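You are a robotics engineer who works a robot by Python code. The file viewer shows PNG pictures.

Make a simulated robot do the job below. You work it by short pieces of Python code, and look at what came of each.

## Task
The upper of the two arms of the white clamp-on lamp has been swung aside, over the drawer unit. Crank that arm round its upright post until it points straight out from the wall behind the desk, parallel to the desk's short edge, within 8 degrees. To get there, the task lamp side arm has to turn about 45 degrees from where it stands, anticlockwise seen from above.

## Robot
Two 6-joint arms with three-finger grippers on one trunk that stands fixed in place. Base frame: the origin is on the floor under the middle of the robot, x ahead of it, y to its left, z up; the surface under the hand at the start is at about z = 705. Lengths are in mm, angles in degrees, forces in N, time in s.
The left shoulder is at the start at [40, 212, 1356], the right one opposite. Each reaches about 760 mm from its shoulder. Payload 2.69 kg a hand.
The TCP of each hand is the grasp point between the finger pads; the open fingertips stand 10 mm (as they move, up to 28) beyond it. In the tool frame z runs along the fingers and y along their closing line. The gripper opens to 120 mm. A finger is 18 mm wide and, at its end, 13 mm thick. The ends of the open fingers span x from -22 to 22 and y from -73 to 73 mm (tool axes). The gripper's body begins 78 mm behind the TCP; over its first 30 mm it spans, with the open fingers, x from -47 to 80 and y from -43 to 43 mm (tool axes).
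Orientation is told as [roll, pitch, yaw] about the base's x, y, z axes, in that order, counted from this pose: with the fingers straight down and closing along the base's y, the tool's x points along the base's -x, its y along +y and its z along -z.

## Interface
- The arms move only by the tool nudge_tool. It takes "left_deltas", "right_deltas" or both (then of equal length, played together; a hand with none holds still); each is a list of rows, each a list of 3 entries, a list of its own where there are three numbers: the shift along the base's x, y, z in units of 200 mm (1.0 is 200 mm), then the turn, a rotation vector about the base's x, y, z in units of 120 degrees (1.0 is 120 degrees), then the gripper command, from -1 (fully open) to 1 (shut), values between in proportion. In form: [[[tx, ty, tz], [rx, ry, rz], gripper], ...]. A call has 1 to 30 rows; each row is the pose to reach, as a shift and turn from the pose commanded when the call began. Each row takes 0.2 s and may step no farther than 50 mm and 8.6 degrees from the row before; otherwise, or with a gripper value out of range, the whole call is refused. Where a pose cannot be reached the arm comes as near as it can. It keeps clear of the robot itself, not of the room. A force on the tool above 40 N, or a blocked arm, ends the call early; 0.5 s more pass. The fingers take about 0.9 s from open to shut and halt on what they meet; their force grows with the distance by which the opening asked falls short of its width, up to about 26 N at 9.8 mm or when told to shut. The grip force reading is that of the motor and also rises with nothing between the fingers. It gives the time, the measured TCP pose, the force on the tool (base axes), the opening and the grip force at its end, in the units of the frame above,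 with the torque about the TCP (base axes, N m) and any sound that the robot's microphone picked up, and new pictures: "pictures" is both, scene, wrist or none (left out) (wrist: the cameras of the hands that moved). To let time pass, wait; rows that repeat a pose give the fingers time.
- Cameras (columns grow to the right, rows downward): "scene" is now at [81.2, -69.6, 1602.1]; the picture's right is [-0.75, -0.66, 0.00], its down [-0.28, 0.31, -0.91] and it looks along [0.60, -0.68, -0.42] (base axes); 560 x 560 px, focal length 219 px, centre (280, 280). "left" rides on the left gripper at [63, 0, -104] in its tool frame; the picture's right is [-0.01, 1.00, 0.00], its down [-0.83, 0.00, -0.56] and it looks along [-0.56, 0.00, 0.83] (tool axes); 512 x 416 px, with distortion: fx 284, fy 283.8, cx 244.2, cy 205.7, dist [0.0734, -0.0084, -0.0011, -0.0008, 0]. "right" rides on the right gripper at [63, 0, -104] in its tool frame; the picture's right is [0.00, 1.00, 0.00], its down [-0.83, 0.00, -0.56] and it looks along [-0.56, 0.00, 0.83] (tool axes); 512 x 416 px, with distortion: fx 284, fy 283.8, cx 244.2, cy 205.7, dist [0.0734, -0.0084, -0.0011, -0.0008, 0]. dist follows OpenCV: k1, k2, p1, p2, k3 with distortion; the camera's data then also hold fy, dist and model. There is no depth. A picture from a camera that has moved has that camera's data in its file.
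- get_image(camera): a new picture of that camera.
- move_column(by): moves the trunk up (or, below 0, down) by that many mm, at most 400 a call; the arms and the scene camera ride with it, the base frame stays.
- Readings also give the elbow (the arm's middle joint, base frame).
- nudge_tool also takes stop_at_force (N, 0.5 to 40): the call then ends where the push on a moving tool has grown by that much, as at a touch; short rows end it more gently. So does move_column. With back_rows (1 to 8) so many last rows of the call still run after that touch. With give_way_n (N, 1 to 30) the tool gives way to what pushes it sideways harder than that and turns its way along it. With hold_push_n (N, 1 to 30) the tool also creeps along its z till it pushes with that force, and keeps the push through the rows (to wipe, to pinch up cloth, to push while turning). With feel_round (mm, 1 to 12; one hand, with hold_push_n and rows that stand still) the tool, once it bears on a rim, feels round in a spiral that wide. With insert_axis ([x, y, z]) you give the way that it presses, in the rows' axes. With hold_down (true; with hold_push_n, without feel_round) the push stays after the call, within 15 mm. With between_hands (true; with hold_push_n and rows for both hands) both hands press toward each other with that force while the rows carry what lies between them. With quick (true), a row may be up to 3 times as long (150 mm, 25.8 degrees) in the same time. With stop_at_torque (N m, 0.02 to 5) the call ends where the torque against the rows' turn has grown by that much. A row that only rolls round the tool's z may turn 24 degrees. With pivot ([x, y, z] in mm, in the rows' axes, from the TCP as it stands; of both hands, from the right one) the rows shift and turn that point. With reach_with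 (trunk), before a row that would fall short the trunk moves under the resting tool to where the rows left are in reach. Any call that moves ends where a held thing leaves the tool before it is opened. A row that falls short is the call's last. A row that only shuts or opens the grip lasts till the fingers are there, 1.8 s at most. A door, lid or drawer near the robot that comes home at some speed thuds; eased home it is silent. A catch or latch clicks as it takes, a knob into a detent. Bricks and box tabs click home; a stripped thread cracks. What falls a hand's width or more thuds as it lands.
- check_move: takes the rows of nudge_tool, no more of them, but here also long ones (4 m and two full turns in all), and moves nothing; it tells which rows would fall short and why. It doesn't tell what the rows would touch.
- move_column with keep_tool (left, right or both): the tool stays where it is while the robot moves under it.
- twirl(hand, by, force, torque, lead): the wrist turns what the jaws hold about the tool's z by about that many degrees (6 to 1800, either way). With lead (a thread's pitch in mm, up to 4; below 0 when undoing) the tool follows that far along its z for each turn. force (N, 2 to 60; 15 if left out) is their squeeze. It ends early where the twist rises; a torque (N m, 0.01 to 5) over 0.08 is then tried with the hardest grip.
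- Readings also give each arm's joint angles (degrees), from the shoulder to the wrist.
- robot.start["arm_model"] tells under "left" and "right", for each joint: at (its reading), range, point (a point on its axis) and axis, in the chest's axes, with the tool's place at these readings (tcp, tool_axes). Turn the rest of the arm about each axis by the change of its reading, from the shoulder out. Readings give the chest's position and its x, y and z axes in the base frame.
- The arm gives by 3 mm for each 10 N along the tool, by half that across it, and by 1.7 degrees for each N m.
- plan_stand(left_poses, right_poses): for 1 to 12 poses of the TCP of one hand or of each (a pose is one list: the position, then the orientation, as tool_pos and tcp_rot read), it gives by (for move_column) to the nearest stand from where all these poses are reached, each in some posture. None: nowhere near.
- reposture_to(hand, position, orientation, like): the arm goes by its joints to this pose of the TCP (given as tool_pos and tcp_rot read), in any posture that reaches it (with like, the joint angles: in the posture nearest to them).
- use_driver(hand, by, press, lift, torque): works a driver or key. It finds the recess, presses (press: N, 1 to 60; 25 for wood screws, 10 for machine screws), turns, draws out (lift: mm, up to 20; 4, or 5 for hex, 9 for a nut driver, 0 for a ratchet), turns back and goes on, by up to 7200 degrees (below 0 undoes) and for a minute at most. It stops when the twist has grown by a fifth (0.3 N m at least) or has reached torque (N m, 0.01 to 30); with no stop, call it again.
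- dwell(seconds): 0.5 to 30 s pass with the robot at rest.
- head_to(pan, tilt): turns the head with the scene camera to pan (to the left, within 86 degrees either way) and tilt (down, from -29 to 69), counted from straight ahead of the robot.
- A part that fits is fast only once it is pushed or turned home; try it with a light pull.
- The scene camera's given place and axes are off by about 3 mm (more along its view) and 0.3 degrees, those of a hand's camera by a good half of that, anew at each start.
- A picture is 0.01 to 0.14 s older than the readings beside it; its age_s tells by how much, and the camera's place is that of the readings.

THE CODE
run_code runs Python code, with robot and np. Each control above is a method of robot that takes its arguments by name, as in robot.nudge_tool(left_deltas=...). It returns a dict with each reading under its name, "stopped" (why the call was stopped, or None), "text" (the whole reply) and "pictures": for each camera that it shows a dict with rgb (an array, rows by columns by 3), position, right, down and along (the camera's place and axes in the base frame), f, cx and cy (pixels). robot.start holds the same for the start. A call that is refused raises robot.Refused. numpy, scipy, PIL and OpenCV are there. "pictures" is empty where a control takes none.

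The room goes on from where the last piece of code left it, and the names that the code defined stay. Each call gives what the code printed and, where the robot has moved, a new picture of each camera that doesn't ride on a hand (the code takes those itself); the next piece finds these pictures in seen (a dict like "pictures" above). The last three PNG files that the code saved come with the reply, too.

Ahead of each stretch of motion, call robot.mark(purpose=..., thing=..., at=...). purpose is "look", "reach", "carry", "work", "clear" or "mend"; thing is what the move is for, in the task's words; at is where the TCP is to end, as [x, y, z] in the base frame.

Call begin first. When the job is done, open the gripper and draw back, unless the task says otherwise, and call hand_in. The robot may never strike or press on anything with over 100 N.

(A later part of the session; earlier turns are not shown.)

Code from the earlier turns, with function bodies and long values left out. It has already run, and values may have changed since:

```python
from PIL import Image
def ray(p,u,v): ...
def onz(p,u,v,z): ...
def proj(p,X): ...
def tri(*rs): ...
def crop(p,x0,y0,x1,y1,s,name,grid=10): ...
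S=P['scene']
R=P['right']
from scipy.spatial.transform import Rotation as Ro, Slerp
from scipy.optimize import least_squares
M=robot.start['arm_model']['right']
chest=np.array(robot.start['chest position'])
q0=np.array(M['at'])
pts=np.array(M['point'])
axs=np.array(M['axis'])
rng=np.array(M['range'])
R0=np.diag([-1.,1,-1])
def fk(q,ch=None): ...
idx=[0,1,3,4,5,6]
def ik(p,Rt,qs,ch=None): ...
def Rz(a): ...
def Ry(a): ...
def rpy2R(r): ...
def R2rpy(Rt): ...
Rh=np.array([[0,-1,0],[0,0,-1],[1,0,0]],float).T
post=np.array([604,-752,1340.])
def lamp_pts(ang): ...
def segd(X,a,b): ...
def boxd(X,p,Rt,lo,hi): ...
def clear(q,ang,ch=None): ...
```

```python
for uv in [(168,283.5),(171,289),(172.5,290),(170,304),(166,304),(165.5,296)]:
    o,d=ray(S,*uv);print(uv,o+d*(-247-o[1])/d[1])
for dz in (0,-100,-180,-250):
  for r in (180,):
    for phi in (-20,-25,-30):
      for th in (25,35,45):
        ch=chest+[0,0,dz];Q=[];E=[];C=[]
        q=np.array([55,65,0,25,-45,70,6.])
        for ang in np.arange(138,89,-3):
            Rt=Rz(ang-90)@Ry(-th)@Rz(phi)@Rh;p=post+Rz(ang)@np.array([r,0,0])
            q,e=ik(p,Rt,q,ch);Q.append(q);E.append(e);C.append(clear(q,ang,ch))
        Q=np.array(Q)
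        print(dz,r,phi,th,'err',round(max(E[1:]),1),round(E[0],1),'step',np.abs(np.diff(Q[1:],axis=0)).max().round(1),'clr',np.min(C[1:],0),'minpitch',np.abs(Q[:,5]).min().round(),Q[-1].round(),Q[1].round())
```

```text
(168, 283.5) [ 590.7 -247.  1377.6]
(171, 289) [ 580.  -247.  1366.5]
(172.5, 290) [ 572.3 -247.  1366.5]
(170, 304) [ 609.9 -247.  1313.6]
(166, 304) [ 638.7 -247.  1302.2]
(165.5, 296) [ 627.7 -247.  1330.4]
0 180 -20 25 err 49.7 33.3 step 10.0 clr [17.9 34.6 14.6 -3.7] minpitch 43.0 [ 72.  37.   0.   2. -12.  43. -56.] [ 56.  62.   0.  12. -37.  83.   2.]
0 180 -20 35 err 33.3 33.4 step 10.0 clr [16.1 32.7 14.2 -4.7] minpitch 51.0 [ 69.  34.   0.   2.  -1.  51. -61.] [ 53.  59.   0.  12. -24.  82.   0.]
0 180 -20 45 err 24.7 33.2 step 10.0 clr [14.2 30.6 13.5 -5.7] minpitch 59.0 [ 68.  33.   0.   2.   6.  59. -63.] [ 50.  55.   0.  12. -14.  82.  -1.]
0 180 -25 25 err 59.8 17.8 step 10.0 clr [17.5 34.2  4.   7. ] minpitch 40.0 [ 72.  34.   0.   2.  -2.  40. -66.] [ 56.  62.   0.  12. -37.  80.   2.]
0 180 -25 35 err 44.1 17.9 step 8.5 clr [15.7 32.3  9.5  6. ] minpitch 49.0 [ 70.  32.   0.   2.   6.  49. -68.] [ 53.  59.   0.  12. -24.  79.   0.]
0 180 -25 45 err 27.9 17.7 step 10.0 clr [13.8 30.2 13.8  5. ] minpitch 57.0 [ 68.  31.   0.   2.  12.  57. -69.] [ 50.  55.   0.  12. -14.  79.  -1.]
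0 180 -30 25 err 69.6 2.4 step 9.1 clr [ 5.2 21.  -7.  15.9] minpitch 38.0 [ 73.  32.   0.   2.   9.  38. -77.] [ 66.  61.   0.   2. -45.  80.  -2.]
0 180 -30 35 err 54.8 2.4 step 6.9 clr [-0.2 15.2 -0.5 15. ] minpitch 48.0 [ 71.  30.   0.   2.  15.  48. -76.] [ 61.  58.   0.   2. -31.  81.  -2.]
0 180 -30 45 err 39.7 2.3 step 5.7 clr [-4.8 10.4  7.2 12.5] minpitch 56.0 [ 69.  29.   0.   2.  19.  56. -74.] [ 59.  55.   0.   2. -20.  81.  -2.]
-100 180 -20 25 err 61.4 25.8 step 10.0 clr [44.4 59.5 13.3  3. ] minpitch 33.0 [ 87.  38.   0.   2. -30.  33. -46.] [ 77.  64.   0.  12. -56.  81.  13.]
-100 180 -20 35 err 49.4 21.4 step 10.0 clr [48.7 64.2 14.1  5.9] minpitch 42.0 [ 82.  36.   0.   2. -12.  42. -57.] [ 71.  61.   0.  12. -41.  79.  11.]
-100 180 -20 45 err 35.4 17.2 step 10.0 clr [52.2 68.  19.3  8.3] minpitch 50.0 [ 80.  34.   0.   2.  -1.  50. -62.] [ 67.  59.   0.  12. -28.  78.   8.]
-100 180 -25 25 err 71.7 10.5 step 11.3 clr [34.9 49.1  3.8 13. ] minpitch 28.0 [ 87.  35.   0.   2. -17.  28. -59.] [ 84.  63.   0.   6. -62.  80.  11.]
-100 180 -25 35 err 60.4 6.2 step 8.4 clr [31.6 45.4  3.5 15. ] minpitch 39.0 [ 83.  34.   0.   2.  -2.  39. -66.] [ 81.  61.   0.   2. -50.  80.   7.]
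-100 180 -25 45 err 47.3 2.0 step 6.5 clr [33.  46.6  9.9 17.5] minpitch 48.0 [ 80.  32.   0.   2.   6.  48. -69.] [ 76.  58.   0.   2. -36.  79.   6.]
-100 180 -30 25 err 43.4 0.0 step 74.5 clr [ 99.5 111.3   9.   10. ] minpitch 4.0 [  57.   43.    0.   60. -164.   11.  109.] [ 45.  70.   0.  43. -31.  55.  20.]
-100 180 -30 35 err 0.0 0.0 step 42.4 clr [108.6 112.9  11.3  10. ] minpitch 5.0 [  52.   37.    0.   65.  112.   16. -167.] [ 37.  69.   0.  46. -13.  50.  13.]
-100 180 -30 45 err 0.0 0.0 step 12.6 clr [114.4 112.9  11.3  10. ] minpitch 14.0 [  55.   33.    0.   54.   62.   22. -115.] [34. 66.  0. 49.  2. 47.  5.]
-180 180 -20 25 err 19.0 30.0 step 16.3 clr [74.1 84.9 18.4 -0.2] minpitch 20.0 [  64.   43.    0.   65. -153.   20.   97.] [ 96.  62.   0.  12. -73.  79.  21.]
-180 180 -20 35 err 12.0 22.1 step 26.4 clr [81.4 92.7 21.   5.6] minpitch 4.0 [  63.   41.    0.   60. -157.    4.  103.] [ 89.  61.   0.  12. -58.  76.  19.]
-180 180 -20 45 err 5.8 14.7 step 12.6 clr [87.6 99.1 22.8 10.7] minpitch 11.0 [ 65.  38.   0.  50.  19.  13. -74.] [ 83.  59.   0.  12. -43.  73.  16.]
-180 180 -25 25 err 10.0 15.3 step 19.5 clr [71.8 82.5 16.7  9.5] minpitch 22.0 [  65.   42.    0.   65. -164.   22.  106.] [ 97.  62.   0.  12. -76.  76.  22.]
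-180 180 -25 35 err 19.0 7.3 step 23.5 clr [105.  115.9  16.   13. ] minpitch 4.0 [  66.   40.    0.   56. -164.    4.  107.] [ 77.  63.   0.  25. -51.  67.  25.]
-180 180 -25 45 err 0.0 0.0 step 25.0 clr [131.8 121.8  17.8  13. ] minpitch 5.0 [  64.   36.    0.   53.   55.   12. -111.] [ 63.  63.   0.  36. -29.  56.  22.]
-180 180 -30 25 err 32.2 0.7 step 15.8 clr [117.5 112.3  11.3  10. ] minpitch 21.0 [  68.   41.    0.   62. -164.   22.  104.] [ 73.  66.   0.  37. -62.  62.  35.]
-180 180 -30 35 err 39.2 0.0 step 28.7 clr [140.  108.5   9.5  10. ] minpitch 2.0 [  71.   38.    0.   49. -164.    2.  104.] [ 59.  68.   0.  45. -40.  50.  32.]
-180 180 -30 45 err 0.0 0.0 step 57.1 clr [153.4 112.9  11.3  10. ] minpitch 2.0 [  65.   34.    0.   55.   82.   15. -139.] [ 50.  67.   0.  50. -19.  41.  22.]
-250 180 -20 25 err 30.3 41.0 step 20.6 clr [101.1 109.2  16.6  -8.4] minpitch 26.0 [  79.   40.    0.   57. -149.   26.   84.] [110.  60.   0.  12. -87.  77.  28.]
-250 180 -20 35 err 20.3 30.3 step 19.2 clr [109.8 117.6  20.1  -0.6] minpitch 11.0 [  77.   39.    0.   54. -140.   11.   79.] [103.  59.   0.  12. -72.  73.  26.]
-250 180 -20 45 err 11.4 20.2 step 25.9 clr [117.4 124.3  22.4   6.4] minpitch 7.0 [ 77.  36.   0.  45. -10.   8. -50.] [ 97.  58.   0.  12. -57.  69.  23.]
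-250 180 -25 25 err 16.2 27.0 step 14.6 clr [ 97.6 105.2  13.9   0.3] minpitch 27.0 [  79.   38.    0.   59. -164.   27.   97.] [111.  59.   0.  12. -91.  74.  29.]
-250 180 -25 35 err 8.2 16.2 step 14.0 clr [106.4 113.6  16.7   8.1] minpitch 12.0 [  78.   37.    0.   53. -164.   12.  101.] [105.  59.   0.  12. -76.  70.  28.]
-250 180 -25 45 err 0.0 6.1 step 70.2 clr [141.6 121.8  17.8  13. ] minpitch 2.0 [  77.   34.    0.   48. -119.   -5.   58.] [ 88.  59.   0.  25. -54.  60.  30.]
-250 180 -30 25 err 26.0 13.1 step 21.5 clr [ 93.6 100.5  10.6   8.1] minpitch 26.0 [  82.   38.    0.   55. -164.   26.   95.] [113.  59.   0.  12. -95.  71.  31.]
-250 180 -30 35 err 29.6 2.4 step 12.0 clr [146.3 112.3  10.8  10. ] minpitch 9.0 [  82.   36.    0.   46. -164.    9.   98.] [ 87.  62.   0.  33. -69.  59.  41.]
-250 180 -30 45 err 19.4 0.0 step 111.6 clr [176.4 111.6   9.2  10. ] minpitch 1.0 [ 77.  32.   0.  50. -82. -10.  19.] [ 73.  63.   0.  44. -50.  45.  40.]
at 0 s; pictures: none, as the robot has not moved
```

```python
def lamp_cloud(ang,rod=False):
    w=np.array([-np.cos(np.radians(55)),0,np.sin(np.radians(55))]);n=np.array([w[2],0,-w[0]])
    X=[np.array([4,r,0])+a*w+b*n for r in np.arange(248,512,8) for a in np.linspace(-43,43,9) for b in(-11,11)]
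    X+=[np.array([4,r,0])+15*np.array([np.cos(t),0,np.sin(t)]) for r in (230,240) for t in np.arange(0,6.28,.5)]
    if rod: X+=[np.array([2,r,0])+8*np.array([np.cos(t),0,np.sin(t)]) for r in range(0,230,8) for t in np.arange(0,6.28,.8)]
    return post+np.array(X)@Rz(ang-90).T
def clear2(q,ang,ch=None,rod=False):
    p,Rt,J=fk(q,ch);X=lamp_cloud(ang,rod)
    return np.array([segd(X,J[1],J[3])-55,segd(X,J[3],J[5])-40,boxd(X,p,Rt,[-47,-45,-170],[85,45,-78]),boxd(X,p,Rt,[-22,-75,-78],[22,75,28])])
for dz in (0,-80):
  for r in (185,192):
    for phi in (-30,-33):
      for th in (35,45):
        ch=chest+[0,0,dz];Q=[];E=[];C=[]
        q=np.array([45,33,0,55,40,30,-100.])
        for ang in np.arange(90,139,3):
            Rt=Rz(ang-90)@Ry(-th)@Rz(phi)@Rh;p=post+Rz(ang)@np.array([r,0,0])
            q,e=ik(p,Rt,q,ch);Q.append(q);E.append(e);C.append(clear2(q,ang,ch))
        Q=np.array(Q)
        print(dz,r,phi,th,'err',round(max(E[:-1]),1),round(E[-1],1),'step',np.abs(np.diff(Q[:-1],axis=0)).max().round(1),'clr',np.min(C[:-1],0),'minpitch',np.abs(Q[:,5]).min().round(),Q[0].round(),Q[-2].round())
Rg=Ry(-45)@Rz(-32)@Rh; pg=post+[2,188,0]; pp=pg-80*Rg[:,2]
for dz in (0,-80):
    ch=chest+[0,0,dz]
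    qp,e=ik(pp,Rg,np.array([45,33,0,55,40,30,-100.]),ch);print(pp,R2rpy(Rg),qp,e)
    for s in np.linspace(0,1,11):
        q=q0+(qp-q0)*s;print(round(s,1),fk(q,ch)[0],fk(q,ch)[2][5],clear2(q,90,ch,True))
```

```text
0 185 -30 35 err 0.0 0.0 step 11.4 clr [ 92.1 118.1  36.3  11.3] minpitch 17.0 [  42.   34.    0.   58.   69.   22. -122.] [29. 63.  0. 38. -3. 60. -1.]
0 185 -30 45 err 0.0 0.0 step 8.3 clr [ 88.5 113.3  28.6  10.9] minpitch 28.0 [ 49.  30.   0.  42.  43.  36. -93.] [30. 59.  0. 37.  5. 61. -4.]
0 185 -33 35 err 0.0 0.0 step 12.6 clr [107.4 132.9  32.2   9.6] minpitch 17.0 [  43.   32.    0.   59.   77.   24. -131.] [20. 66.  0. 47.  7. 52. -6.]
0 185 -33 45 err 0.0 0.0 step 8.2 clr [105.  129.6  24.5   9.1] minpitch 27.0 [  49.   29.    0.   44.   49.   36. -100.] [22. 61.  0. 46. 14. 53. -9.]
0 192 -30 35 err 0.0 0.0 step 11.6 clr [103.4 129.8  36.3   5.3] minpitch 17.0 [  42.   33.    0.   60.   72.   22. -125.] [23. 65.  0. 44.  4. 57. -4.]
0 192 -30 45 err 0.0 0.0 step 7.4 clr [100.5 125.9  28.6   4.8] minpitch 28.0 [ 48.  30.   0.  45.  45.  36. -96.] [24. 60.  0. 43. 11. 59. -7.]
0 192 -33 35 err 0.0 0.0 step 12.6 clr [115.1 137.1  32.2   3.7] minpitch 18.0 [  42.   32.    0.   61.   80.   24. -134.] [ 14.  68.   0.  52.  14.  50. -10.]
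0 192 -33 45 err 0.0 0.0 step 8.2 clr [113.4 134.3  24.4   3.3] minpitch 27.0 [  48.   29.    0.   46.   52.   36. -103.] [ 17.  63.   0.  51.  20.  52. -12.]
-80 185 -30 35 err 0.0 0.0 step 26.7 clr [130.4 143.2  36.3  11.3] minpitch 8.0 [  49.   36.    0.   66.  105.   17. -159.] [30. 70.  0. 49. -4. 49.  7.]
-80 185 -30 45 err 0.0 0.0 step 10.9 clr [131.8 140.3  28.6  10.9] minpitch 17.0 [  52.   33.    0.   54.   60.   25. -113.] [28. 66.  0. 51.  9. 48. -0.]
-80 185 -33 35 err 0.0 0.0 step 25.9 clr [140.  137.1  32.2   9.6] minpitch 10.0 [  50.   35.    0.   66.  109.   20. -165.] [21. 74.  0. 56.  9. 42.  1.]
-80 185 -33 45 err 0.0 0.0 step 12.5 clr [140.9 134.3  24.5   9.1] minpitch 17.0 [  53.   31.    0.   55.   69.   26. -122.] [22. 70.  0. 57. 20. 42. -7.]
-80 192 -30 35 err 0.0 0.0 step 24.5 clr [138.1 143.2  36.3   5.3] minpitch 10.0 [  48.   36.    0.   67.  108.   18. -162.] [23. 73.  0. 53.  5. 47.  2.]
-80 192 -30 45 err 0.0 0.0 step 11.0 clr [139.2 140.3  28.6   4.8] minpitch 17.0 [  52.   32.    0.   56.   63.   25. -116.] [23. 69.  0. 55. 17. 46. -5.]
-80 192 -33 35 err 0.0 0.0 step 23.5 clr [145.  137.1  32.2   3.7] minpitch 12.0 [  49.   34.    0.   68.  111.   21. -167.] [14. 77.  0. 60. 21. 42. -6.]
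-80 192 -33 45 err 0.0 0.0 step 12.4 clr [146.3 134.3  24.4   3.3] minpitch 18.0 [  52.   31.    0.   57.   71.   26. -125.] [ 16.  72.   0.  61.  29.  41. -12.]
[ 558.  -521.6 1292. ] [-130.3  -22.    66.2] [  29.7   28.2    0.    67.5   65.3   39.1 -115.6] 3.649274927923385e-13
0.0 [ 521.  -386.6 1136.4] [ 521.  -386.6 1356.8] [230.   14.7  41.3 116.5]
0.1 [ 571.3 -389.4 1120.7] [ 516.2 -389.6 1334.1] [242.   27.8  33.9 100.2]
0.2 [ 617.  -390.1 1119.1] [ 510.2 -392.3 1311.9] [255.5  45.2  30.7  88.5]
0.3 [ 654.6 -391.  1130.2] [ 503.1 -394.8 1290.3] [270.1  63.5  29.8  75.6]
0.4 [ 681.2 -394.7 1151.7] [ 494.9 -397.1 1269.3] [285.7  82.3  28.7  57.7]
0.5 [ 694.9 -403.  1180.1] [ 485.6 -399.  1249. ] [301.9 101.5  25.1  33.7]
0.6 [ 694.4 -417.1 1211.6] [ 475.4 -400.7 1229.5] [318.6 121.   16.5   8. ]
0.7 [ 679.5 -437.4 1242. ] [ 464.2 -402.1 1210.8] [335.7 140.9  24.6   0. ]
0.8 [ 650.9 -463.  1267.5] [ 452.2 -403.3 1193. ] [353.  161.   46.4   0. ]
0.9 [ 609.7 -492.  1284.9] [ 439.4 -404.2 1176. ] [370.4 181.3  71.5   0. ]
1.0 [ 558.  -521.6 1292. ] [ 425.9 -404.8 1159.9] [387.7 201.5  92.2  19.4]
[ 558.  -521.6 1292. ] [-130.3  -22.    66.2] [  33.6   32.     0.    79.1   87.7   32.6 -139.3] 4.903158308088985e-13
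0.0 [ 521.  -386.6 1056.4] [ 521.  -386.6 1276.8] [264.1  56.6  91.1 182.8]
0.1 [ 574.3 -384.5 1050.4] [ 514.1 -391.3 1262.4] [277.9  70.5  81.2 167.2]
0.2 [ 622.  -379.5 1061.5] [ 506.5 -395.3 1248.5] [292.3  84.8  71.7 146.5]
0.3 [ 659.9 -374.9 1087.4] [ 498.2 -398.7 1235.2] [307.3  99.1  66.8 118.8]
0.4 [ 684.7 -374.2 1124.4] [ 489.3 -401.5 1222.6] [322.4 113.7  63.2  84.7]
0.5 [ 694.6 -379.9 1167.4] [ 479.8 -403.7 1210.5] [337.7 128.3  50.2  47. ]
0.6 [ 689.6 -393.9 1211. ] [ 469.8 -405.2 1199.2] [353.1 143.   33.   15.8]
0.7 [ 670.9 -416.7 1249.5] [ 459.4 -406.  1188.4] [368.5 157.7  42.6   0. ]
0.8 [ 640.8 -447.2 1278. ] [ 448.6 -406.3 1178.3] [383.9 172.4  60.6   0. ]
0.9 [ 602.2 -483.4 1292.9] [ 437.4 -405.9 1168.8] [399.2 187.   76.1   0. ]
1.0 [ 558.  -521.6 1292. ] [ 425.9 -404.8 1159.9] [414.2 201.5  92.2  19.4]
at 0 s; pictures: none, as the robot has not moved
```

```python
Rg=Ry(-45)@Rz(-30)@Rh; pg=post+[2,185,0]
for back,low,th in [(140,30,45),(160,20,45),(160,40,45),(180,20,45),(200,0,45),(180,40,45),(200,20,45)]:
    Rp=Ry(-th)@Rz(-30)@Rh
    pp=pg-back*Rg[:,2]-[0,0,low]
    qp,e=ik(pp,Rp,np.array([20,30,0,80,70,40,-115.]))
    Qs=[q0+(qp-q0)*s for s in np.linspace(0,1,31)]
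    T=np.array([fk(q)[0] for q in Qs])
    dev=max(segd(t[None],T[0],T[-1]) for t in T)
    print(back,low,pp,qp,round(e,1),'clr',np.min([clear2(q,90,None,True) for q in Qs],0),'dev',round(dev),'minz',T[:,2].min().round(),'maxx',T[:,0].max().round(),'elbow',fk(qp)[2][3],'wrist',fk(qp)[2][5])
    cam=dict(R);cam['position']=pp+Rp@[63,0,-104];cam['right']=Rp@[0,1,0];cam['down']=Rp@[-.83,0,-.56];cam['along']=Rp@[-.56,0,.83]
    print('    view',[proj(cam,post+[2,r,0]) for r in (0,185,240,500)])
```

```text
140 30 [ 520.3 -497.  1224.3] [  18.7   25.8    0.    69.3   57.5   47.  -107.2] 0.0 clr [230.   14.7  39.6  15.9] dev 162 minz 1100.0 maxx 683.0 elbow [ 151.1 -338.7 1114.7] wrist [ 385.3 -386.8 1089.3]
    view [array([ 217.5, -131.6]), array([220.7, 110.7]), array([221.2, 172.3]), array([221.7, 446.6])]
160 20 [ 508. -487. 1222.] [  15.3   25.5    0.    74.2   59.9   47.4 -110.4] 0.0 clr [230.   14.7  39.9  18.5] dev 159 minz 1099.0 maxx 680.0 elbow [ 136.8 -337.3 1107.9] wrist [ 373.1 -376.8 1087.1]
    view [array([ 227. , -131.8]), array([229.1, 102.6]), array([229.4, 162.2]), array([229.7, 426.5])]
160 40 [ 508. -487. 1202.] [  15.9   24.2    0.    69.    55.1   50.  -105.3] 0.0 clr [230.   14.7  40.5  37.2] dev 161 minz 1092.0 maxx 680.0 elbow [ 140.3 -331.1 1106.2] wrist [ 373.1 -376.8 1067.1]
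    view [array([ 212. , -113.5]), array([215.5, 106.7]), array([216.1, 163.4]), array([216.8, 414.7])]
180 20 [ 495.8 -477.  1209.8] [  12.3   24.4    0.    76.3   59.3   49.  -110.6] 0.0 clr [230.   14.7  40.5  31.8] dev 156 minz 1095.0 maxx 677.0 elbow [ 124.3 -332.2 1100.9] wrist [ 360.8 -366.8 1074.8]
    view [array([ 228.1, -122.9]), array([229.9,  97.2]), array([230.3, 153.7]), array([230.6, 402.5])]
200 0 [ 483.5 -467.  1217.5] [   9.1   24.6    0.    82.9   63.    48.4 -115.7] 0.0 clr [230.   14.7  40.4  24.1] dev 153 minz 1096.0 maxx 673.0 elbow [ 109.7 -333.  1096.9] wrist [ 348.6 -356.8 1082.6]
    view [array([ 243.9, -132.3]), array([244.2,  87.7]), array([244.2, 144.1]), array([244.1, 390.7])]
180 40 [ 495.8 -477.  1189.8] [  13.1   23.1    0.    70.9   54.7   51.6 -105.6] 0.0 clr [230.   14.7  41.   49.5] dev 159 minz 1088.0 maxx 677.0 elbow [ 128.1 -325.9 1099.3] wrist [ 360.8 -366.8 1054.8]
    view [array([ 213.9, -106.2]), array([217. , 101.4]), array([217.6, 155.1]), array([218.4, 392.5])]
200 20 [ 483.5 -467.  1197.5] [   9.5   23.2    0.    77.9   58.3   50.6 -110.6] 0.0 clr [230.   14.7  41.   44.1] dev 155 minz 1090.0 maxx 674.0 elbow [ 112.2 -326.4 1094.6] wrist [ 348.6 -356.8 1062.6]
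    view [array([ 229., -115.]), array([230.7,  92.4]), array([231., 146.]), array([231.4, 381.3])]
at 0 s; pictures: none, as the robot has not moved
```

```python
pp=pg-180*Rg[:,2]-[0,0,40]
qp,e=ik(pp,Rg,np.array([20,30,0,80,70,40,-115.]))
robot.mark(purpose="reach",thing="upper arm of the white clamp-on lamp",at=pg.round(1).tolist())
r=robot.reposture_to(hand='right',position=pp.tolist(),orientation=R2rpy(Rg).tolist(),like=qp.tolist())
print(r['text'])
R1=robot.get_image(camera='right')['pictures']['right']
Image.fromarray(R1['rgb']).resize((1024,832),Image.LANCZOS).save('r1.png')
```

```text
Traceback (most recent call last):
  File "code9", line 5, in <module>
    r=robot.reposture_to(hand='right',position=pp.tolist(),orientation=R2rpy(Rg).tolist(),like=qp.tolist())
Refused: it found no way there; nothing moved
at 0 s; pictures: scene
```

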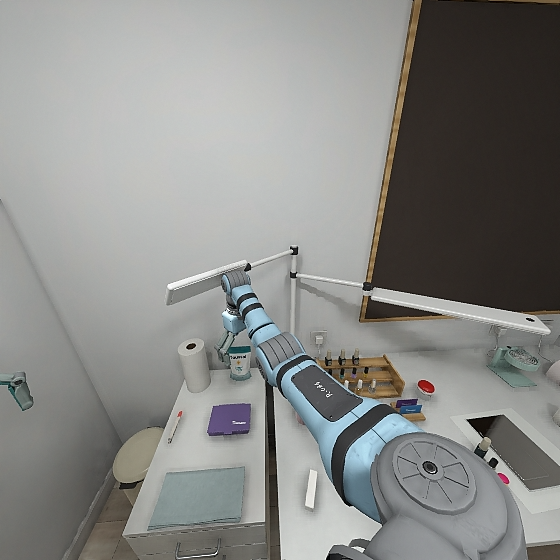

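```python
def rows_from(poses,p0,Rs,grips):
    out=[]
    for (p,Rt),g in zip(poses,grips):
        out.append([((p-p0)/200).tolist(),(Ro.from_matrix(Rt@Rs.T).as_rotvec(degrees=True)/120).tolist(),float(g)])
    return out
def steps(poses,p0,Rs):
    pr=[(p0,Rs)]+list(poses)
    return np.array([[np.linalg.norm(b[0]-a[0]),np.degrees(Ro.from_matrix(b[1]@a[1].T).magnitude())] for a,b in zip(pr,pr[1:])])
p0=np.array(robot.start['right_tool_pos']);Rs=rpy2R(robot.start['right_tcp_rot'])
pp=pg-150*Rg[:,2]-[0,0,10]
qp,e=ik(pp,Rg,np.array([20,30,0,80,70,40,-115.]));print(pp,qp)
def qpath(s):
    a=1-(1-s)**1.8       # shoulder and elbow lead, so the wrist drops away from the lamp head first
    q=q0+(qp-q0)*s; q[:4]=(q0+(qp-q0)*a)[:4]; return q
ss=np.linspace(0,1,201);PP=[fk(qpath(s))[:2] for s in ss]
st=steps(PP[1:],*PP[0]);cost=np.r_[0,np.cumsum(np.maximum(st[:,0]/45,st[:,1]/8.0))];print(cost[-1])
N=int(np.ceil(cost[-1]))+2
w=np.ones(N);w[0]=w[-1]=.4;w[1]=w[-2]=.8;u=np.cumsum(w)/w.sum()
sr=np.interp(u*cost[-1],cost,ss)
poses=[fk(qpath(s))[:2] for s in sr]
print(N,steps(poses,p0,Rs).max(0))
for s,(p,_) in zip(sr,poses): print(p,qpath(s),clear2(qpath(s),90,None,True))
g70=1-2*70/120
rows=rows_from(poses,p0,Rs,np.interp(u,[0,.5,1],[-1,g70,g70]))
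print(robot.check_move(right_deltas=rows)['text'])
ext=[(pg,Rg)]+[(post+Rz(a)@(pg-post),Rz(a)@Rg) for a in (15,30,45)]
print(robot.check_move(right_deltas=(rows+rows_from(ext,p0,Rs,[0]*4))[-30:])['text'])
```

```text
[ 514.1 -492.  1238.1] [  16.7   26.7    0.    75.4   62.5   45.4 -112.8]
20.098682643249774
23 [27.8  7.5]
[ 527.8 -388.2 1127. ] [  66.6   21.6    0.    46.8    9.6 -112.4  -18. ] [234.6  19.1  43.8 118.3]
[ 541.1 -390.9 1109.7] [  63.4   22.     0.    48.6   11.5 -106.8  -21.4] [244.6  31.1  49.7 123.5]
[ 556.8 -393.3 1091. ] [ 59.6  22.3   0.   50.8  13.8 -99.8 -25.6] [258.   48.4  57.1 131.2]
[ 571.6 -394.6 1075.7] [ 55.9  22.7   0.   52.9  16.2 -92.7 -29.9] [272.   65.7  65.4 138.7]
[ 585.3 -394.9 1063.8] [ 52.4  23.1   0.   54.9  18.6 -85.6 -34.1] [286.4  82.9  75.1 145. ]
[ 597.8 -394.5 1055.4] [ 48.9  23.4   0.   56.9  21.  -78.4 -38.5] [300.9 100.1  85.5 149.2]
[ 609.  -393.6 1050.4] [ 45.6  23.8   0.   58.8  23.4 -71.1 -42.8] [315.4 117.1  96.1 151.2]
[ 618.8 -392.3 1048.9] [ 42.4  24.1   0.   60.7  25.9 -63.7 -47.3] [329.8 133.7 106.7 150.6]
[ 626.9 -391.  1050.9] [ 39.3  24.4   0.   62.5  28.4 -56.2 -51.8] [343.8 149.9 117.8 147.8]
[ 633.1 -390.1 1056.2] [ 36.3  24.7   0.   64.2  31.  -48.6 -56.4] [357.3 165.7 127.3 143. ]
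[ 637.2 -389.9 1064.9] [ 33.5  25.    0.   65.8  33.6 -40.8 -61. ] [370.3 180.8 133.6 136.7]
[ 639.  -390.8 1076.4] [ 30.9  25.3   0.   67.3  36.2 -33.  -65.7] [382.5 195.2 135.6 130.1]
[ 638.2 -393.3 1090.6] [ 28.4  25.5   0.   68.7  38.9 -25.  -70.5] [394.  208.7 133.1 123.6]
[ 634.8 -397.5 1106.9] [ 26.1  25.7   0.   70.   41.5 -17.  -75.3] [404.5 221.2 130.3 113.3]
[ 628.6 -403.7 1124.6] [ 24.1  25.9   0.   71.2  44.2  -9.  -80.1] [413.9 232.6 129.6  97.8]
[ 619.6 -411.9 1143.2] [ 22.3  26.1   0.   72.3  46.9  -1.1 -84.9] [421.7 242.6 131.3  77.6]
[ 607.9 -422.  1161.8] [ 20.7  26.3   0.   73.2  49.5   6.8 -89.6] [428.1 251.3 135.5  56. ]
[ 593.8 -433.8 1179.8] [ 19.4  26.4   0.   73.9  52.2  14.6 -94.3] [433.2 258.5 142.2  47. ]
[ 577.4 -446.9 1196.6] [ 18.3  26.5   0.   74.5  54.7  22.2 -98.9] [437.1 264.3 150.2  56. ]
[ 559.1 -460.7 1211.7] [  17.5   26.6    0.    75.    57.2   29.7 -103.3] [439.9 268.6 158.3  68.6]
[ 539.3 -475.  1225. ] [  17.    26.7    0.    75.3   59.6   36.9 -107.7] [441.8 271.5 162.5  77.2]
[ 522.6 -486.4 1234.1] [  16.8   26.7    0.    75.4   61.5   42.6 -111.1] [442.5 272.7 164.   82.5]
[ 514.1 -492.  1238.1] [  16.7   26.7    0.    75.4   62.5   45.4 -112.8] [442.6 272.9 164.2  84.8]
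every row is in reach
every row is in reach
at 0 s; pictures: scene
```

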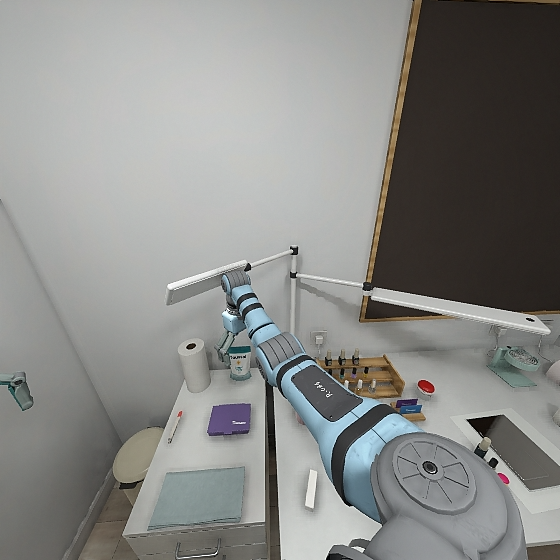

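```python
def qpath(s):
    a=1-(1-s)**1.55
    q=q0+(qp-q0)*s; q[:4]=(q0+(qp-q0)*a)[:4]; return q
PP=[fk(qpath(s))[:2] for s in ss]
st=steps(PP[1:],*PP[0]);cost=np.r_[0,np.cumsum(np.maximum(st[:,0]/45,st[:,1]/8.0))]
N=int(np.ceil(cost[-1]))+2
w=np.ones(N);w[0]=w[-1]=.4;w[1]=w[-2]=.8;u=np.cumsum(w)/w.sum()
sr=np.interp(u*cost[-1],cost,ss)
poses=[fk(qpath(s))[:2] for s in sr]
cl=np.min([clear2(qpath(s),90,None,True) for s in sr],0);print(N,cl,[round(qpath(s)[5]) for s in sr])
rows=rows_from(poses,p0,Rs,np.interp(u,[0,.5,1],[-1,g70,g70]))
c=robot.check_move(right_deltas=rows)['text'];print(c)
if cl[3]>30 and 'every row' in c:
    robot.mark(purpose="reach",thing="upper arm of the white clamp-on lamp",at=pg.round(1).tolist())
    r=robot.nudge_tool(right_deltas=rows,pictures='both');print(r['text'])
    R1=r['pictures']['right'];S1=r['pictures']['scene']
    Image.fromarray(R1['rgb']).resize((1024,832),Image.LANCZOS).save('r1.png')
    crop(S1,155,230,325,340,7,'a.png')
```

```text
23 [233.9  18.3  42.7  39.1] [-112, -107, -100, -93, -86, -79, -72, -64, -57, -49, -42, -34, -26, -18, -10, -2, 6, 14, 22, 29, 37, 43, 45]
every row is in reach
clock: 5.1
left_tool_pos: [535.8, 85.3, 1293.2]
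left_tcp_rot: [0.0, -0.1, 0.1]
left_force: [-0.7, 0.3, -0.5]
left_torque: [0.02, 0.01, 0.02]
left_grip_width: 120.0
left_grasp_force: 0.2
left_joint angles: [101.9, -13.7, 0.0, 12.6, 3.1, -114.1, 14.8]
left_elbow: [315.9, 141.5, 1442.4]
right_tool_pos: [513.3, -489.7, 1238.3]
right_tcp_rot: [-130.4, -20.6, 67.9]
right_force: [-0.8, 0.7, -0.6]
right_torque: [0.0, -0.01, 0.05]
right_grip_width: 68.6
right_grasp_force: 0.1
right_joint angles: [16.1, 26.6, 0.0, 76.5, 63.2, 45.0, -113.8]
right_elbow: [140.3, -345.5, 1110.7]
right joints allow a turn about the tool's z of: [280.0, -60.0]
trunk travel left (down, up): [-483.0, 15.0]
chest position: [0.5, 0.8, 1355.6]
chest axes: [[1.0, 0.0, -0.0003], [0.0, 1.0, 0.0001], [0.0003, -0.0001, 1.0]]
head pan, tilt: [-48.8, 24.6]
at 5 s; pictures: scene, r1.png, a.png
```

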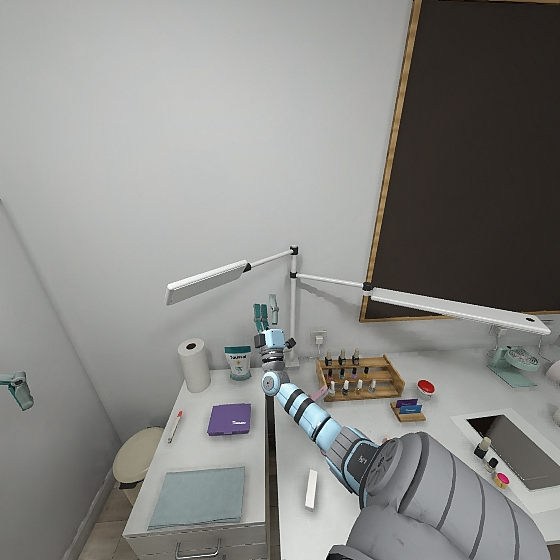

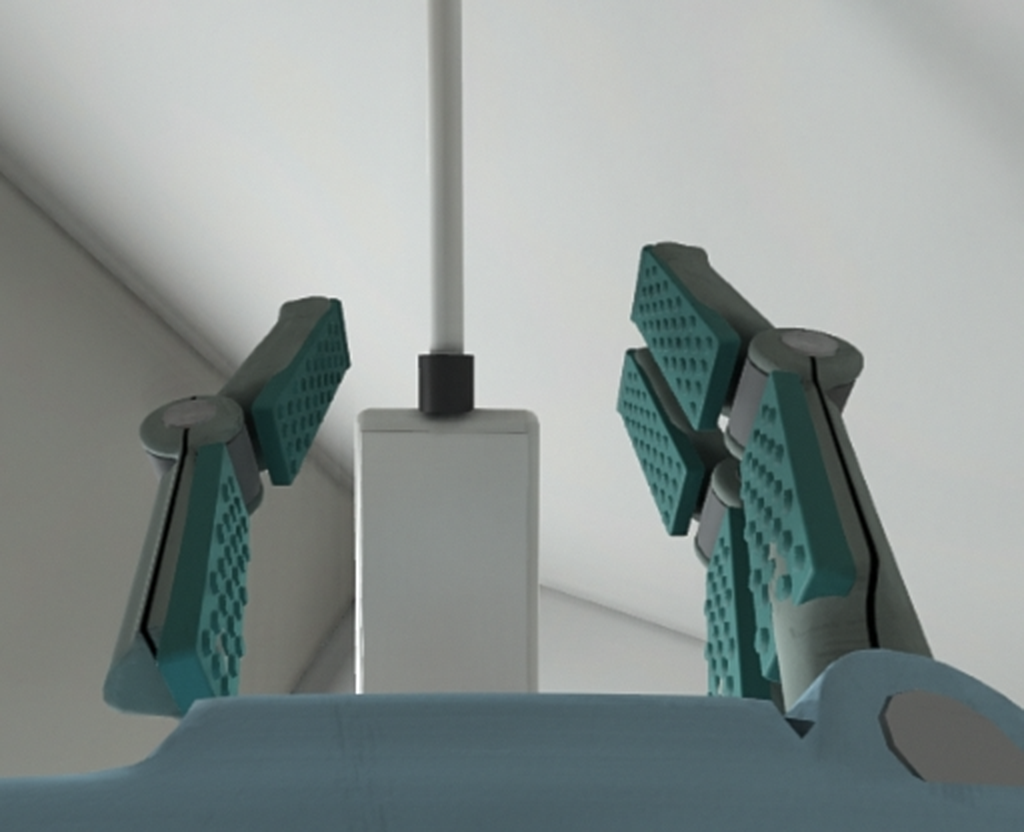

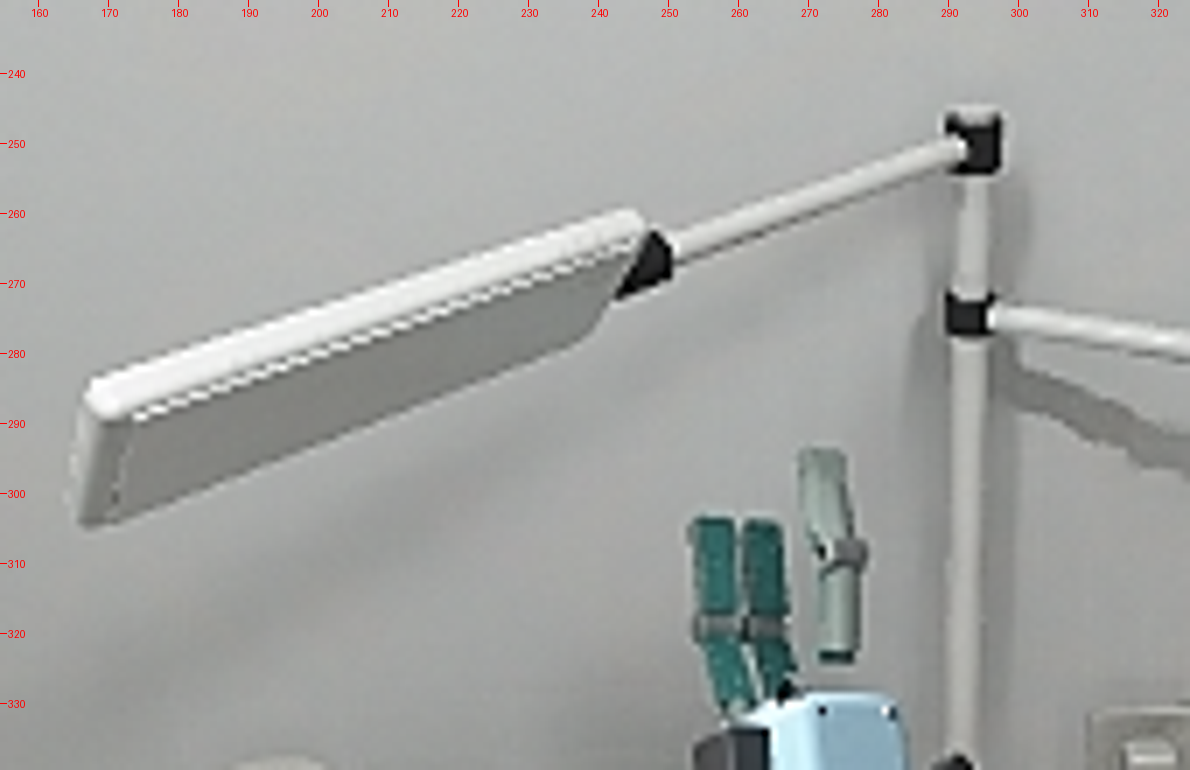

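```python
def plane(p,uvs):
    D=np.array([ray(p,*uv)[1] for uv in uvs]);n=np.linalg.svd(D)[2][-1];return n,n@p['position']
g=R1['rgb'].astype(float).mean(2)
uvR=[]
for v in (5,40,80,120,160):
    row=g[v-3:v+4].mean(0);d=np.diff(row);a=205+np.argmin(d[205:219]);b=226+np.argmax(d[226:240]);print(v,a+.5,b+.5,row[210:236].round());uvR.append(((a+b+1)/2,v))
for off in (0,.5):
    n1,c1=plane(R1,[(221.7+off,2),(223.6+off,170)])
    n2,c2=plane(S1,[(291+off,251+off),(251+off,265.3+off)])
    d=np.cross(n1,n2);d/=np.linalg.norm(d);d*=np.sign(d[1]);print('dir',np.degrees(np.arctan2(d[1],d[0])),np.degrees(np.arcsin(d[2])))
    for y in (-752,-567,-520): print(np.linalg.solve(np.array([n1,n2,[0,1,0]]),[c1,c2,y]))
    print('knuckle',tri(ray(R1,223.5+off,177+off),ray(S1,249.5+off,265.8+off)))
    print('head start',tri(ray(R1,223.5+off,204+off),ray(S1,243.5+off,268+off)))
crop(S1,255,325,330,400,12,'a.png',5)
crop(R1,160,0,290,230,5,'b.png')
```

```text
5 213.5 230.5 [203. 203. 204. 194. 175. 162. 149. 140. 136. 133. 128. 125. 124. 126.
 128. 132. 136. 141. 144. 147. 163. 198. 202. 201. 201. 200.]
40 214.5 230.5 [206. 206. 206. 206. 190. 173. 160. 147. 140. 136. 132. 127. 124. 125.
 126. 129. 132. 136. 138. 139. 152. 195. 205. 205. 204. 203.]
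80 214.5 230.5 [210. 209. 210. 216. 206. 187. 172. 157. 146. 140. 135. 127. 123. 124.
 125. 129. 133. 135. 139. 140. 149. 187. 209. 209. 208. 208.]
120 215.5 231.5 [213. 213. 213. 214. 210. 193. 176. 160. 147. 139. 135. 130. 125. 125.
 126. 129. 132. 134. 136. 138. 144. 174. 208. 210. 209. 209.]
160 215.5 231.5 [214. 213. 213. 213. 213. 201. 182. 165. 149. 140. 137. 133. 129. 128.
 129. 131. 133. 134. 136. 136. 138. 161. 203. 210. 209. 209.]
dir 89.87988692568786 -0.08820067395621728
[ 596.3 -752.  1346.6]
[ 596.7 -567.  1346.3]
[ 596.8 -520.  1346.3]
knuckle (array([ 595.4, -502.8, 1346.8]), [np.float64(2.106567894069793), np.float64(2.106567894069846)])
head start (array([ 595.3, -478. , 1346.5]), [np.float64(1.7416766803744939), np.float64(1.7416766803743804)])
dir 89.79019565414437 -0.006242048728775069
[ 594.9 -752.  1344.5]
[ 595.6 -567.  1344.4]
[ 595.8 -520.  1344.4]
knuckle (array([ 593.9, -502.8, 1345.1]), [np.float64(2.751120248888258), np.float64(2.751120248888268)])
head start (array([ 594. , -478.1, 1344.8]), [np.float64(2.3024473207401437), np.float64(2.3024473207403324)])
at 5 s; pictures: a.png, b.png
```

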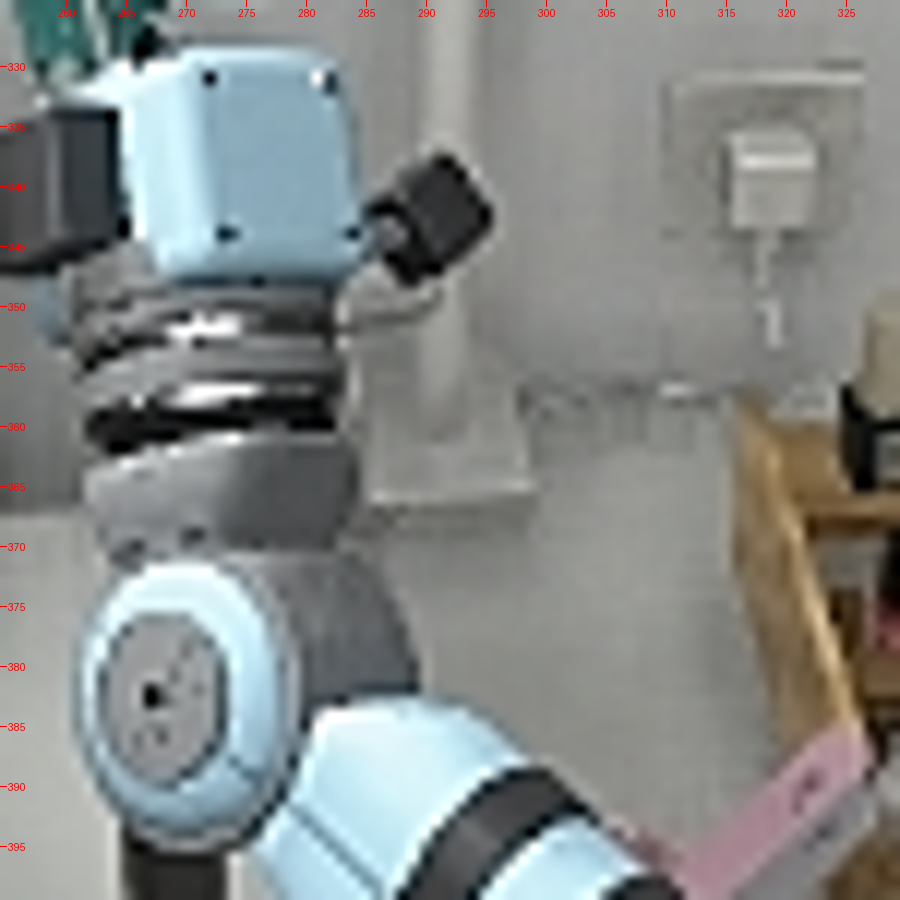

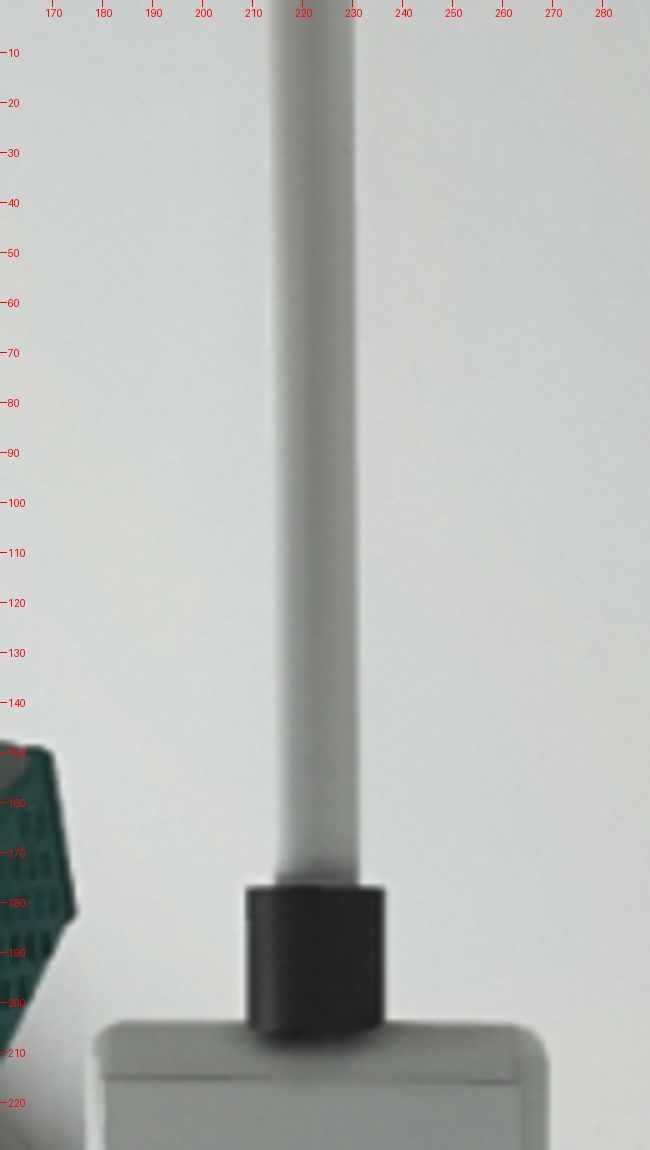

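```python
print('post base',tri(ray(R,17,115),ray(S1,291.5,359)))
post=np.array([595.8,-738.5,1345.5]);pg=np.array([596.2,-552,1345.5])
p0=np.array(r['right_tool_pos']);Rs=rpy2R(r['right_tcp_rot'])
u=np.array([.07,.24,.46,.68,.86,.96,1])
sl=Slerp([0,1],Ro.from_matrix([Rs,Rg]))
dl=Rg.T@(pg-p0);print(dl)
poses=[(p0+Rg@(dl*np.array([min(1,1-(1-s)**1.6),min(1,1-(1-s)**1.6),s])),sl(s).as_matrix()) for s in u]
rows=rows_from(poses,p0,Rs,np.interp(u,[0,.5,1],[g70,g70,1-2*50/120]))
robot.mark(purpose="reach",thing="upper arm of the white clamp-on lamp",at=pg.round(1).tolist())
r=robot.nudge_tool(right_deltas=rows,pictures='both');print(r['text'])
R2=r['pictures']['right'];S2=r['pictures']['scene']
Image.fromarray(R2['rgb']).resize((1024,832),Image.LANCZOS).save('r1.png')
crop(S2,155,230,325,340,7,'a.png')
print(proj(R2,r['right_tool_pos']),proj(R2,pg),proj(R2,pg-[0,60,0]))
```

```text
post base (array([ 606.2, -759.3,  753. ]), [np.float64(0.31505753423591465), np.float64(0.3150575342360145)])
[-13.3 -17.2 147.6]
clock: 6.9
left_tool_pos: [535.9, 85.2, 1293.2]
left_tcp_rot: [0.0, -0.1, 0.0]
left_force: [-0.4, 0.1, 0.2]
left_torque: [0.02, 0.02, 0.0]
left_grip_width: 120.0
left_grasp_force: 0.2
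left_joint angles: [101.9, -13.7, 0.0, 12.6, 3.1, -114.1, 14.8]
left_elbow: [315.9, 141.5, 1442.4]
right_tool_pos: [594.8, -554.1, 1345.8]
right_tcp_rot: [-131.2, -20.7, 68.0]
right_force: [-0.3, 0.3, -0.2]
right_torque: [-0.01, 0.03, 0.03]
right_grip_width: 51.5
right_grasp_force: 0.1
right_joint angles: [44.2, 30.1, 0.0, 52.3, 52.1, 34.0, -102.9]
right_elbow: [234.0, -359.5, 1195.0]
right joints allow a turn about the tool's z of: [270.0, -70.0]
trunk travel left (down, up): [-483.0, 15.0]
chest position: [0.5, 0.8, 1355.6]
chest axes: [[1.0, 0.0, -0.0003], [0.0, 1.0, 0.0002], [0.0003, -0.0002, 1.0]]
head pan, tilt: [-48.8, 24.6]
[243.3 189.3] [246.1 194.2] [247.   47.5]
at 7 s; pictures: scene, r1.png, a.png
```

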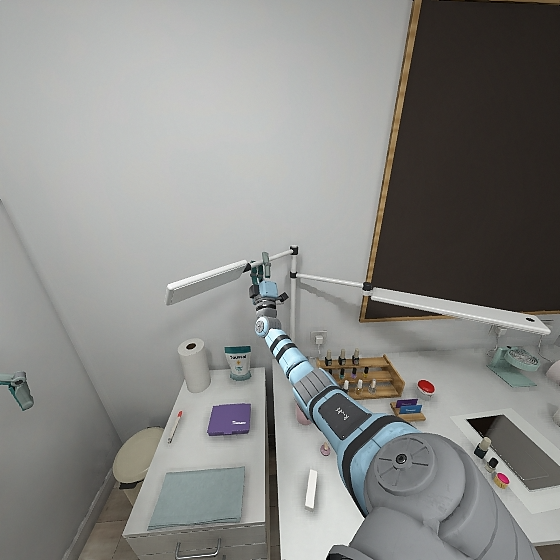

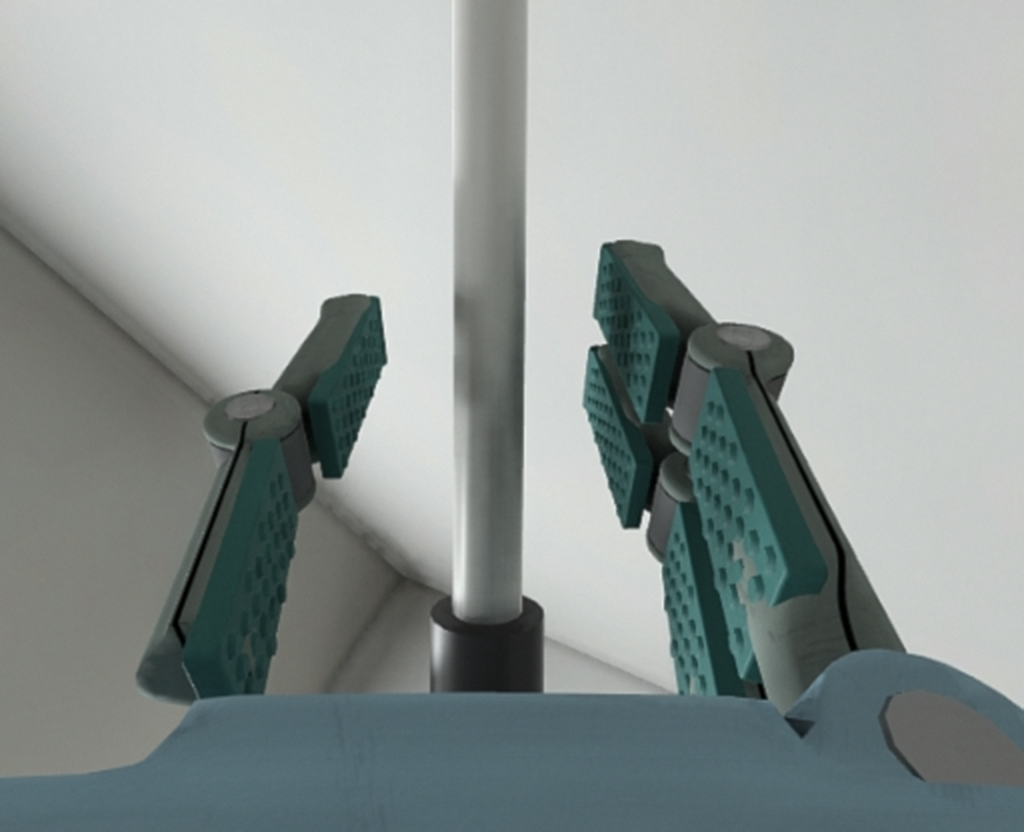

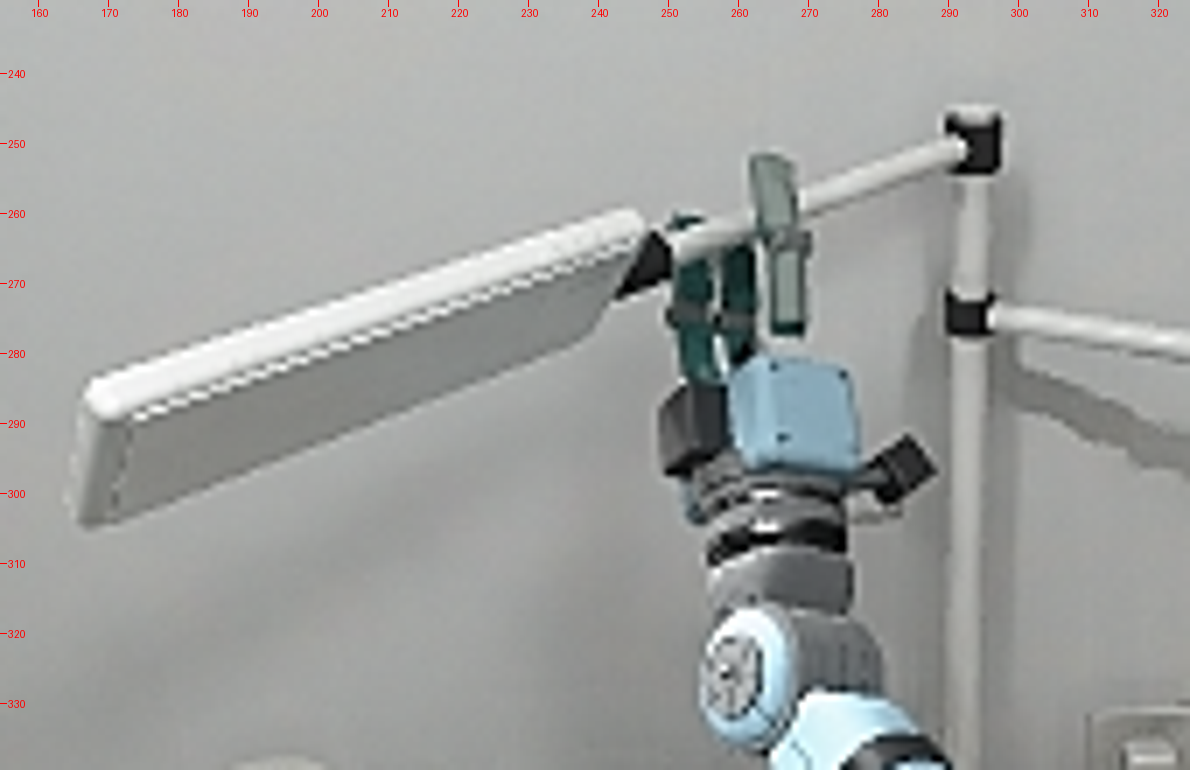

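```python
k=tri(ray(R1,223.3,177.5),ray(R2,243.6,306));print('knuckle',k,proj(S1,k[0]))
p0=np.array(r['right_tool_pos']);Rs=rpy2R(r['right_tcp_rot'])
print('single fingertip in scene',proj(S2,p0+Rs@[0,-31,26]),'seen about (264.3,252)')
print('post px',proj(S1,post),proj(S1,[595.8,-743,1345.5]))
post=np.array([595.8,-741,1345.5])
def arc(p0,Rs,total,n):
    t=np.arange(1,n+1)/n;w=np.minimum(1,np.minimum(np.arange(1,n+1),np.arange(n,0,-1))/3.5);a=total*np.cumsum(w)/w.sum()
    return [(post+Rz(x)@(p0-post),Rz(x)@Rs) for x in a],a
poses,a=arc(p0,Rs,45.3,20)
q=np.array(r['right_joint angles'])
for (p,Rt),x in zip(poses,a):
    q,e=ik(p,Rt,q)
print(p,q,e,clear2(q,90+x))
print(robot.check_move(right_deltas=rows_from(poses,p0,Rs,[1]*20))['text'])
robot.mark(purpose="reach",thing="upper arm of the white clamp-on lamp",at=p0.round(1).tolist())
r=robot.nudge_tool(right_deltas=[[[0,0,0],[0,0,0],1]],pictures='wrist');print(r['text'])
R3=r['pictures']['right']
Image.fromarray(R3['rgb']).resize((1024,832),Image.LANCZOS).save('r1.png')
```

```text
knuckle (array([ 598.7, -500.8, 1349. ]), [np.float64(0.10110540275301103), np.float64(0.10110540275320032)]) [247.7 265.4]
single fingertip in scene [264.1 251.1] seen about (264.3,252)
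post px [293.6 250.4] [294.3 250.2]
[ 462.2 -610.2 1345.8] [18.8 62.4  0.  48.8 17.8 56.1 -9.9] 2.267665379804527e-12 [104.7 138.   29.2   9.6]
every row is in reach
clock: 7.7
left_tool_pos: [535.7, 85.4, 1293.3]
left_tcp_rot: [0.0, -0.1, 0.1]
left_force: [-0.4, -0.1, -0.4]
left_mean force: [-0.01, 0.02, -0.29]
left_torque: [0.0, -0.01, 0.01]
left_grip_width: 120.0
left_grasp_force: 0.0
left_joint angles: [101.9, -13.7, 0.0, 12.6, 3.1, -114.1, 14.8]
left_elbow: [315.9, 141.5, 1442.4]
right_tool_pos: [595.0, -554.1, 1346.1]
right_tcp_rot: [-131.0, -20.9, 67.9]
right_force: [0.4, -0.2, -0.2]
right_mean force: [-0.08, 0.28, 0.21]
right_torque: [0.01, -0.01, 0.14]
right_grip_width: 15.4
right_grasp_force: 25.8
right_joint angles: [44.1, 30.2, 0.0, 52.7, 52.8, 33.6, -103.4]
right_elbow: [237.1, -359.3, 1193.3]
right joints allow a turn about the tool's z of: [270.0, -70.0]
trunk travel left (down, up): [-483.0, 15.0]
chest position: [0.3, 0.8, 1355.6]
chest axes: [[1.0, 0.0, -0.0001], [0.0, 1.0, 0.0001], [0.0001, -0.0001, 1.0]]
head pan, tilt: [-48.8, 24.6]
at 8 s; pictures: scene, r1.png
```

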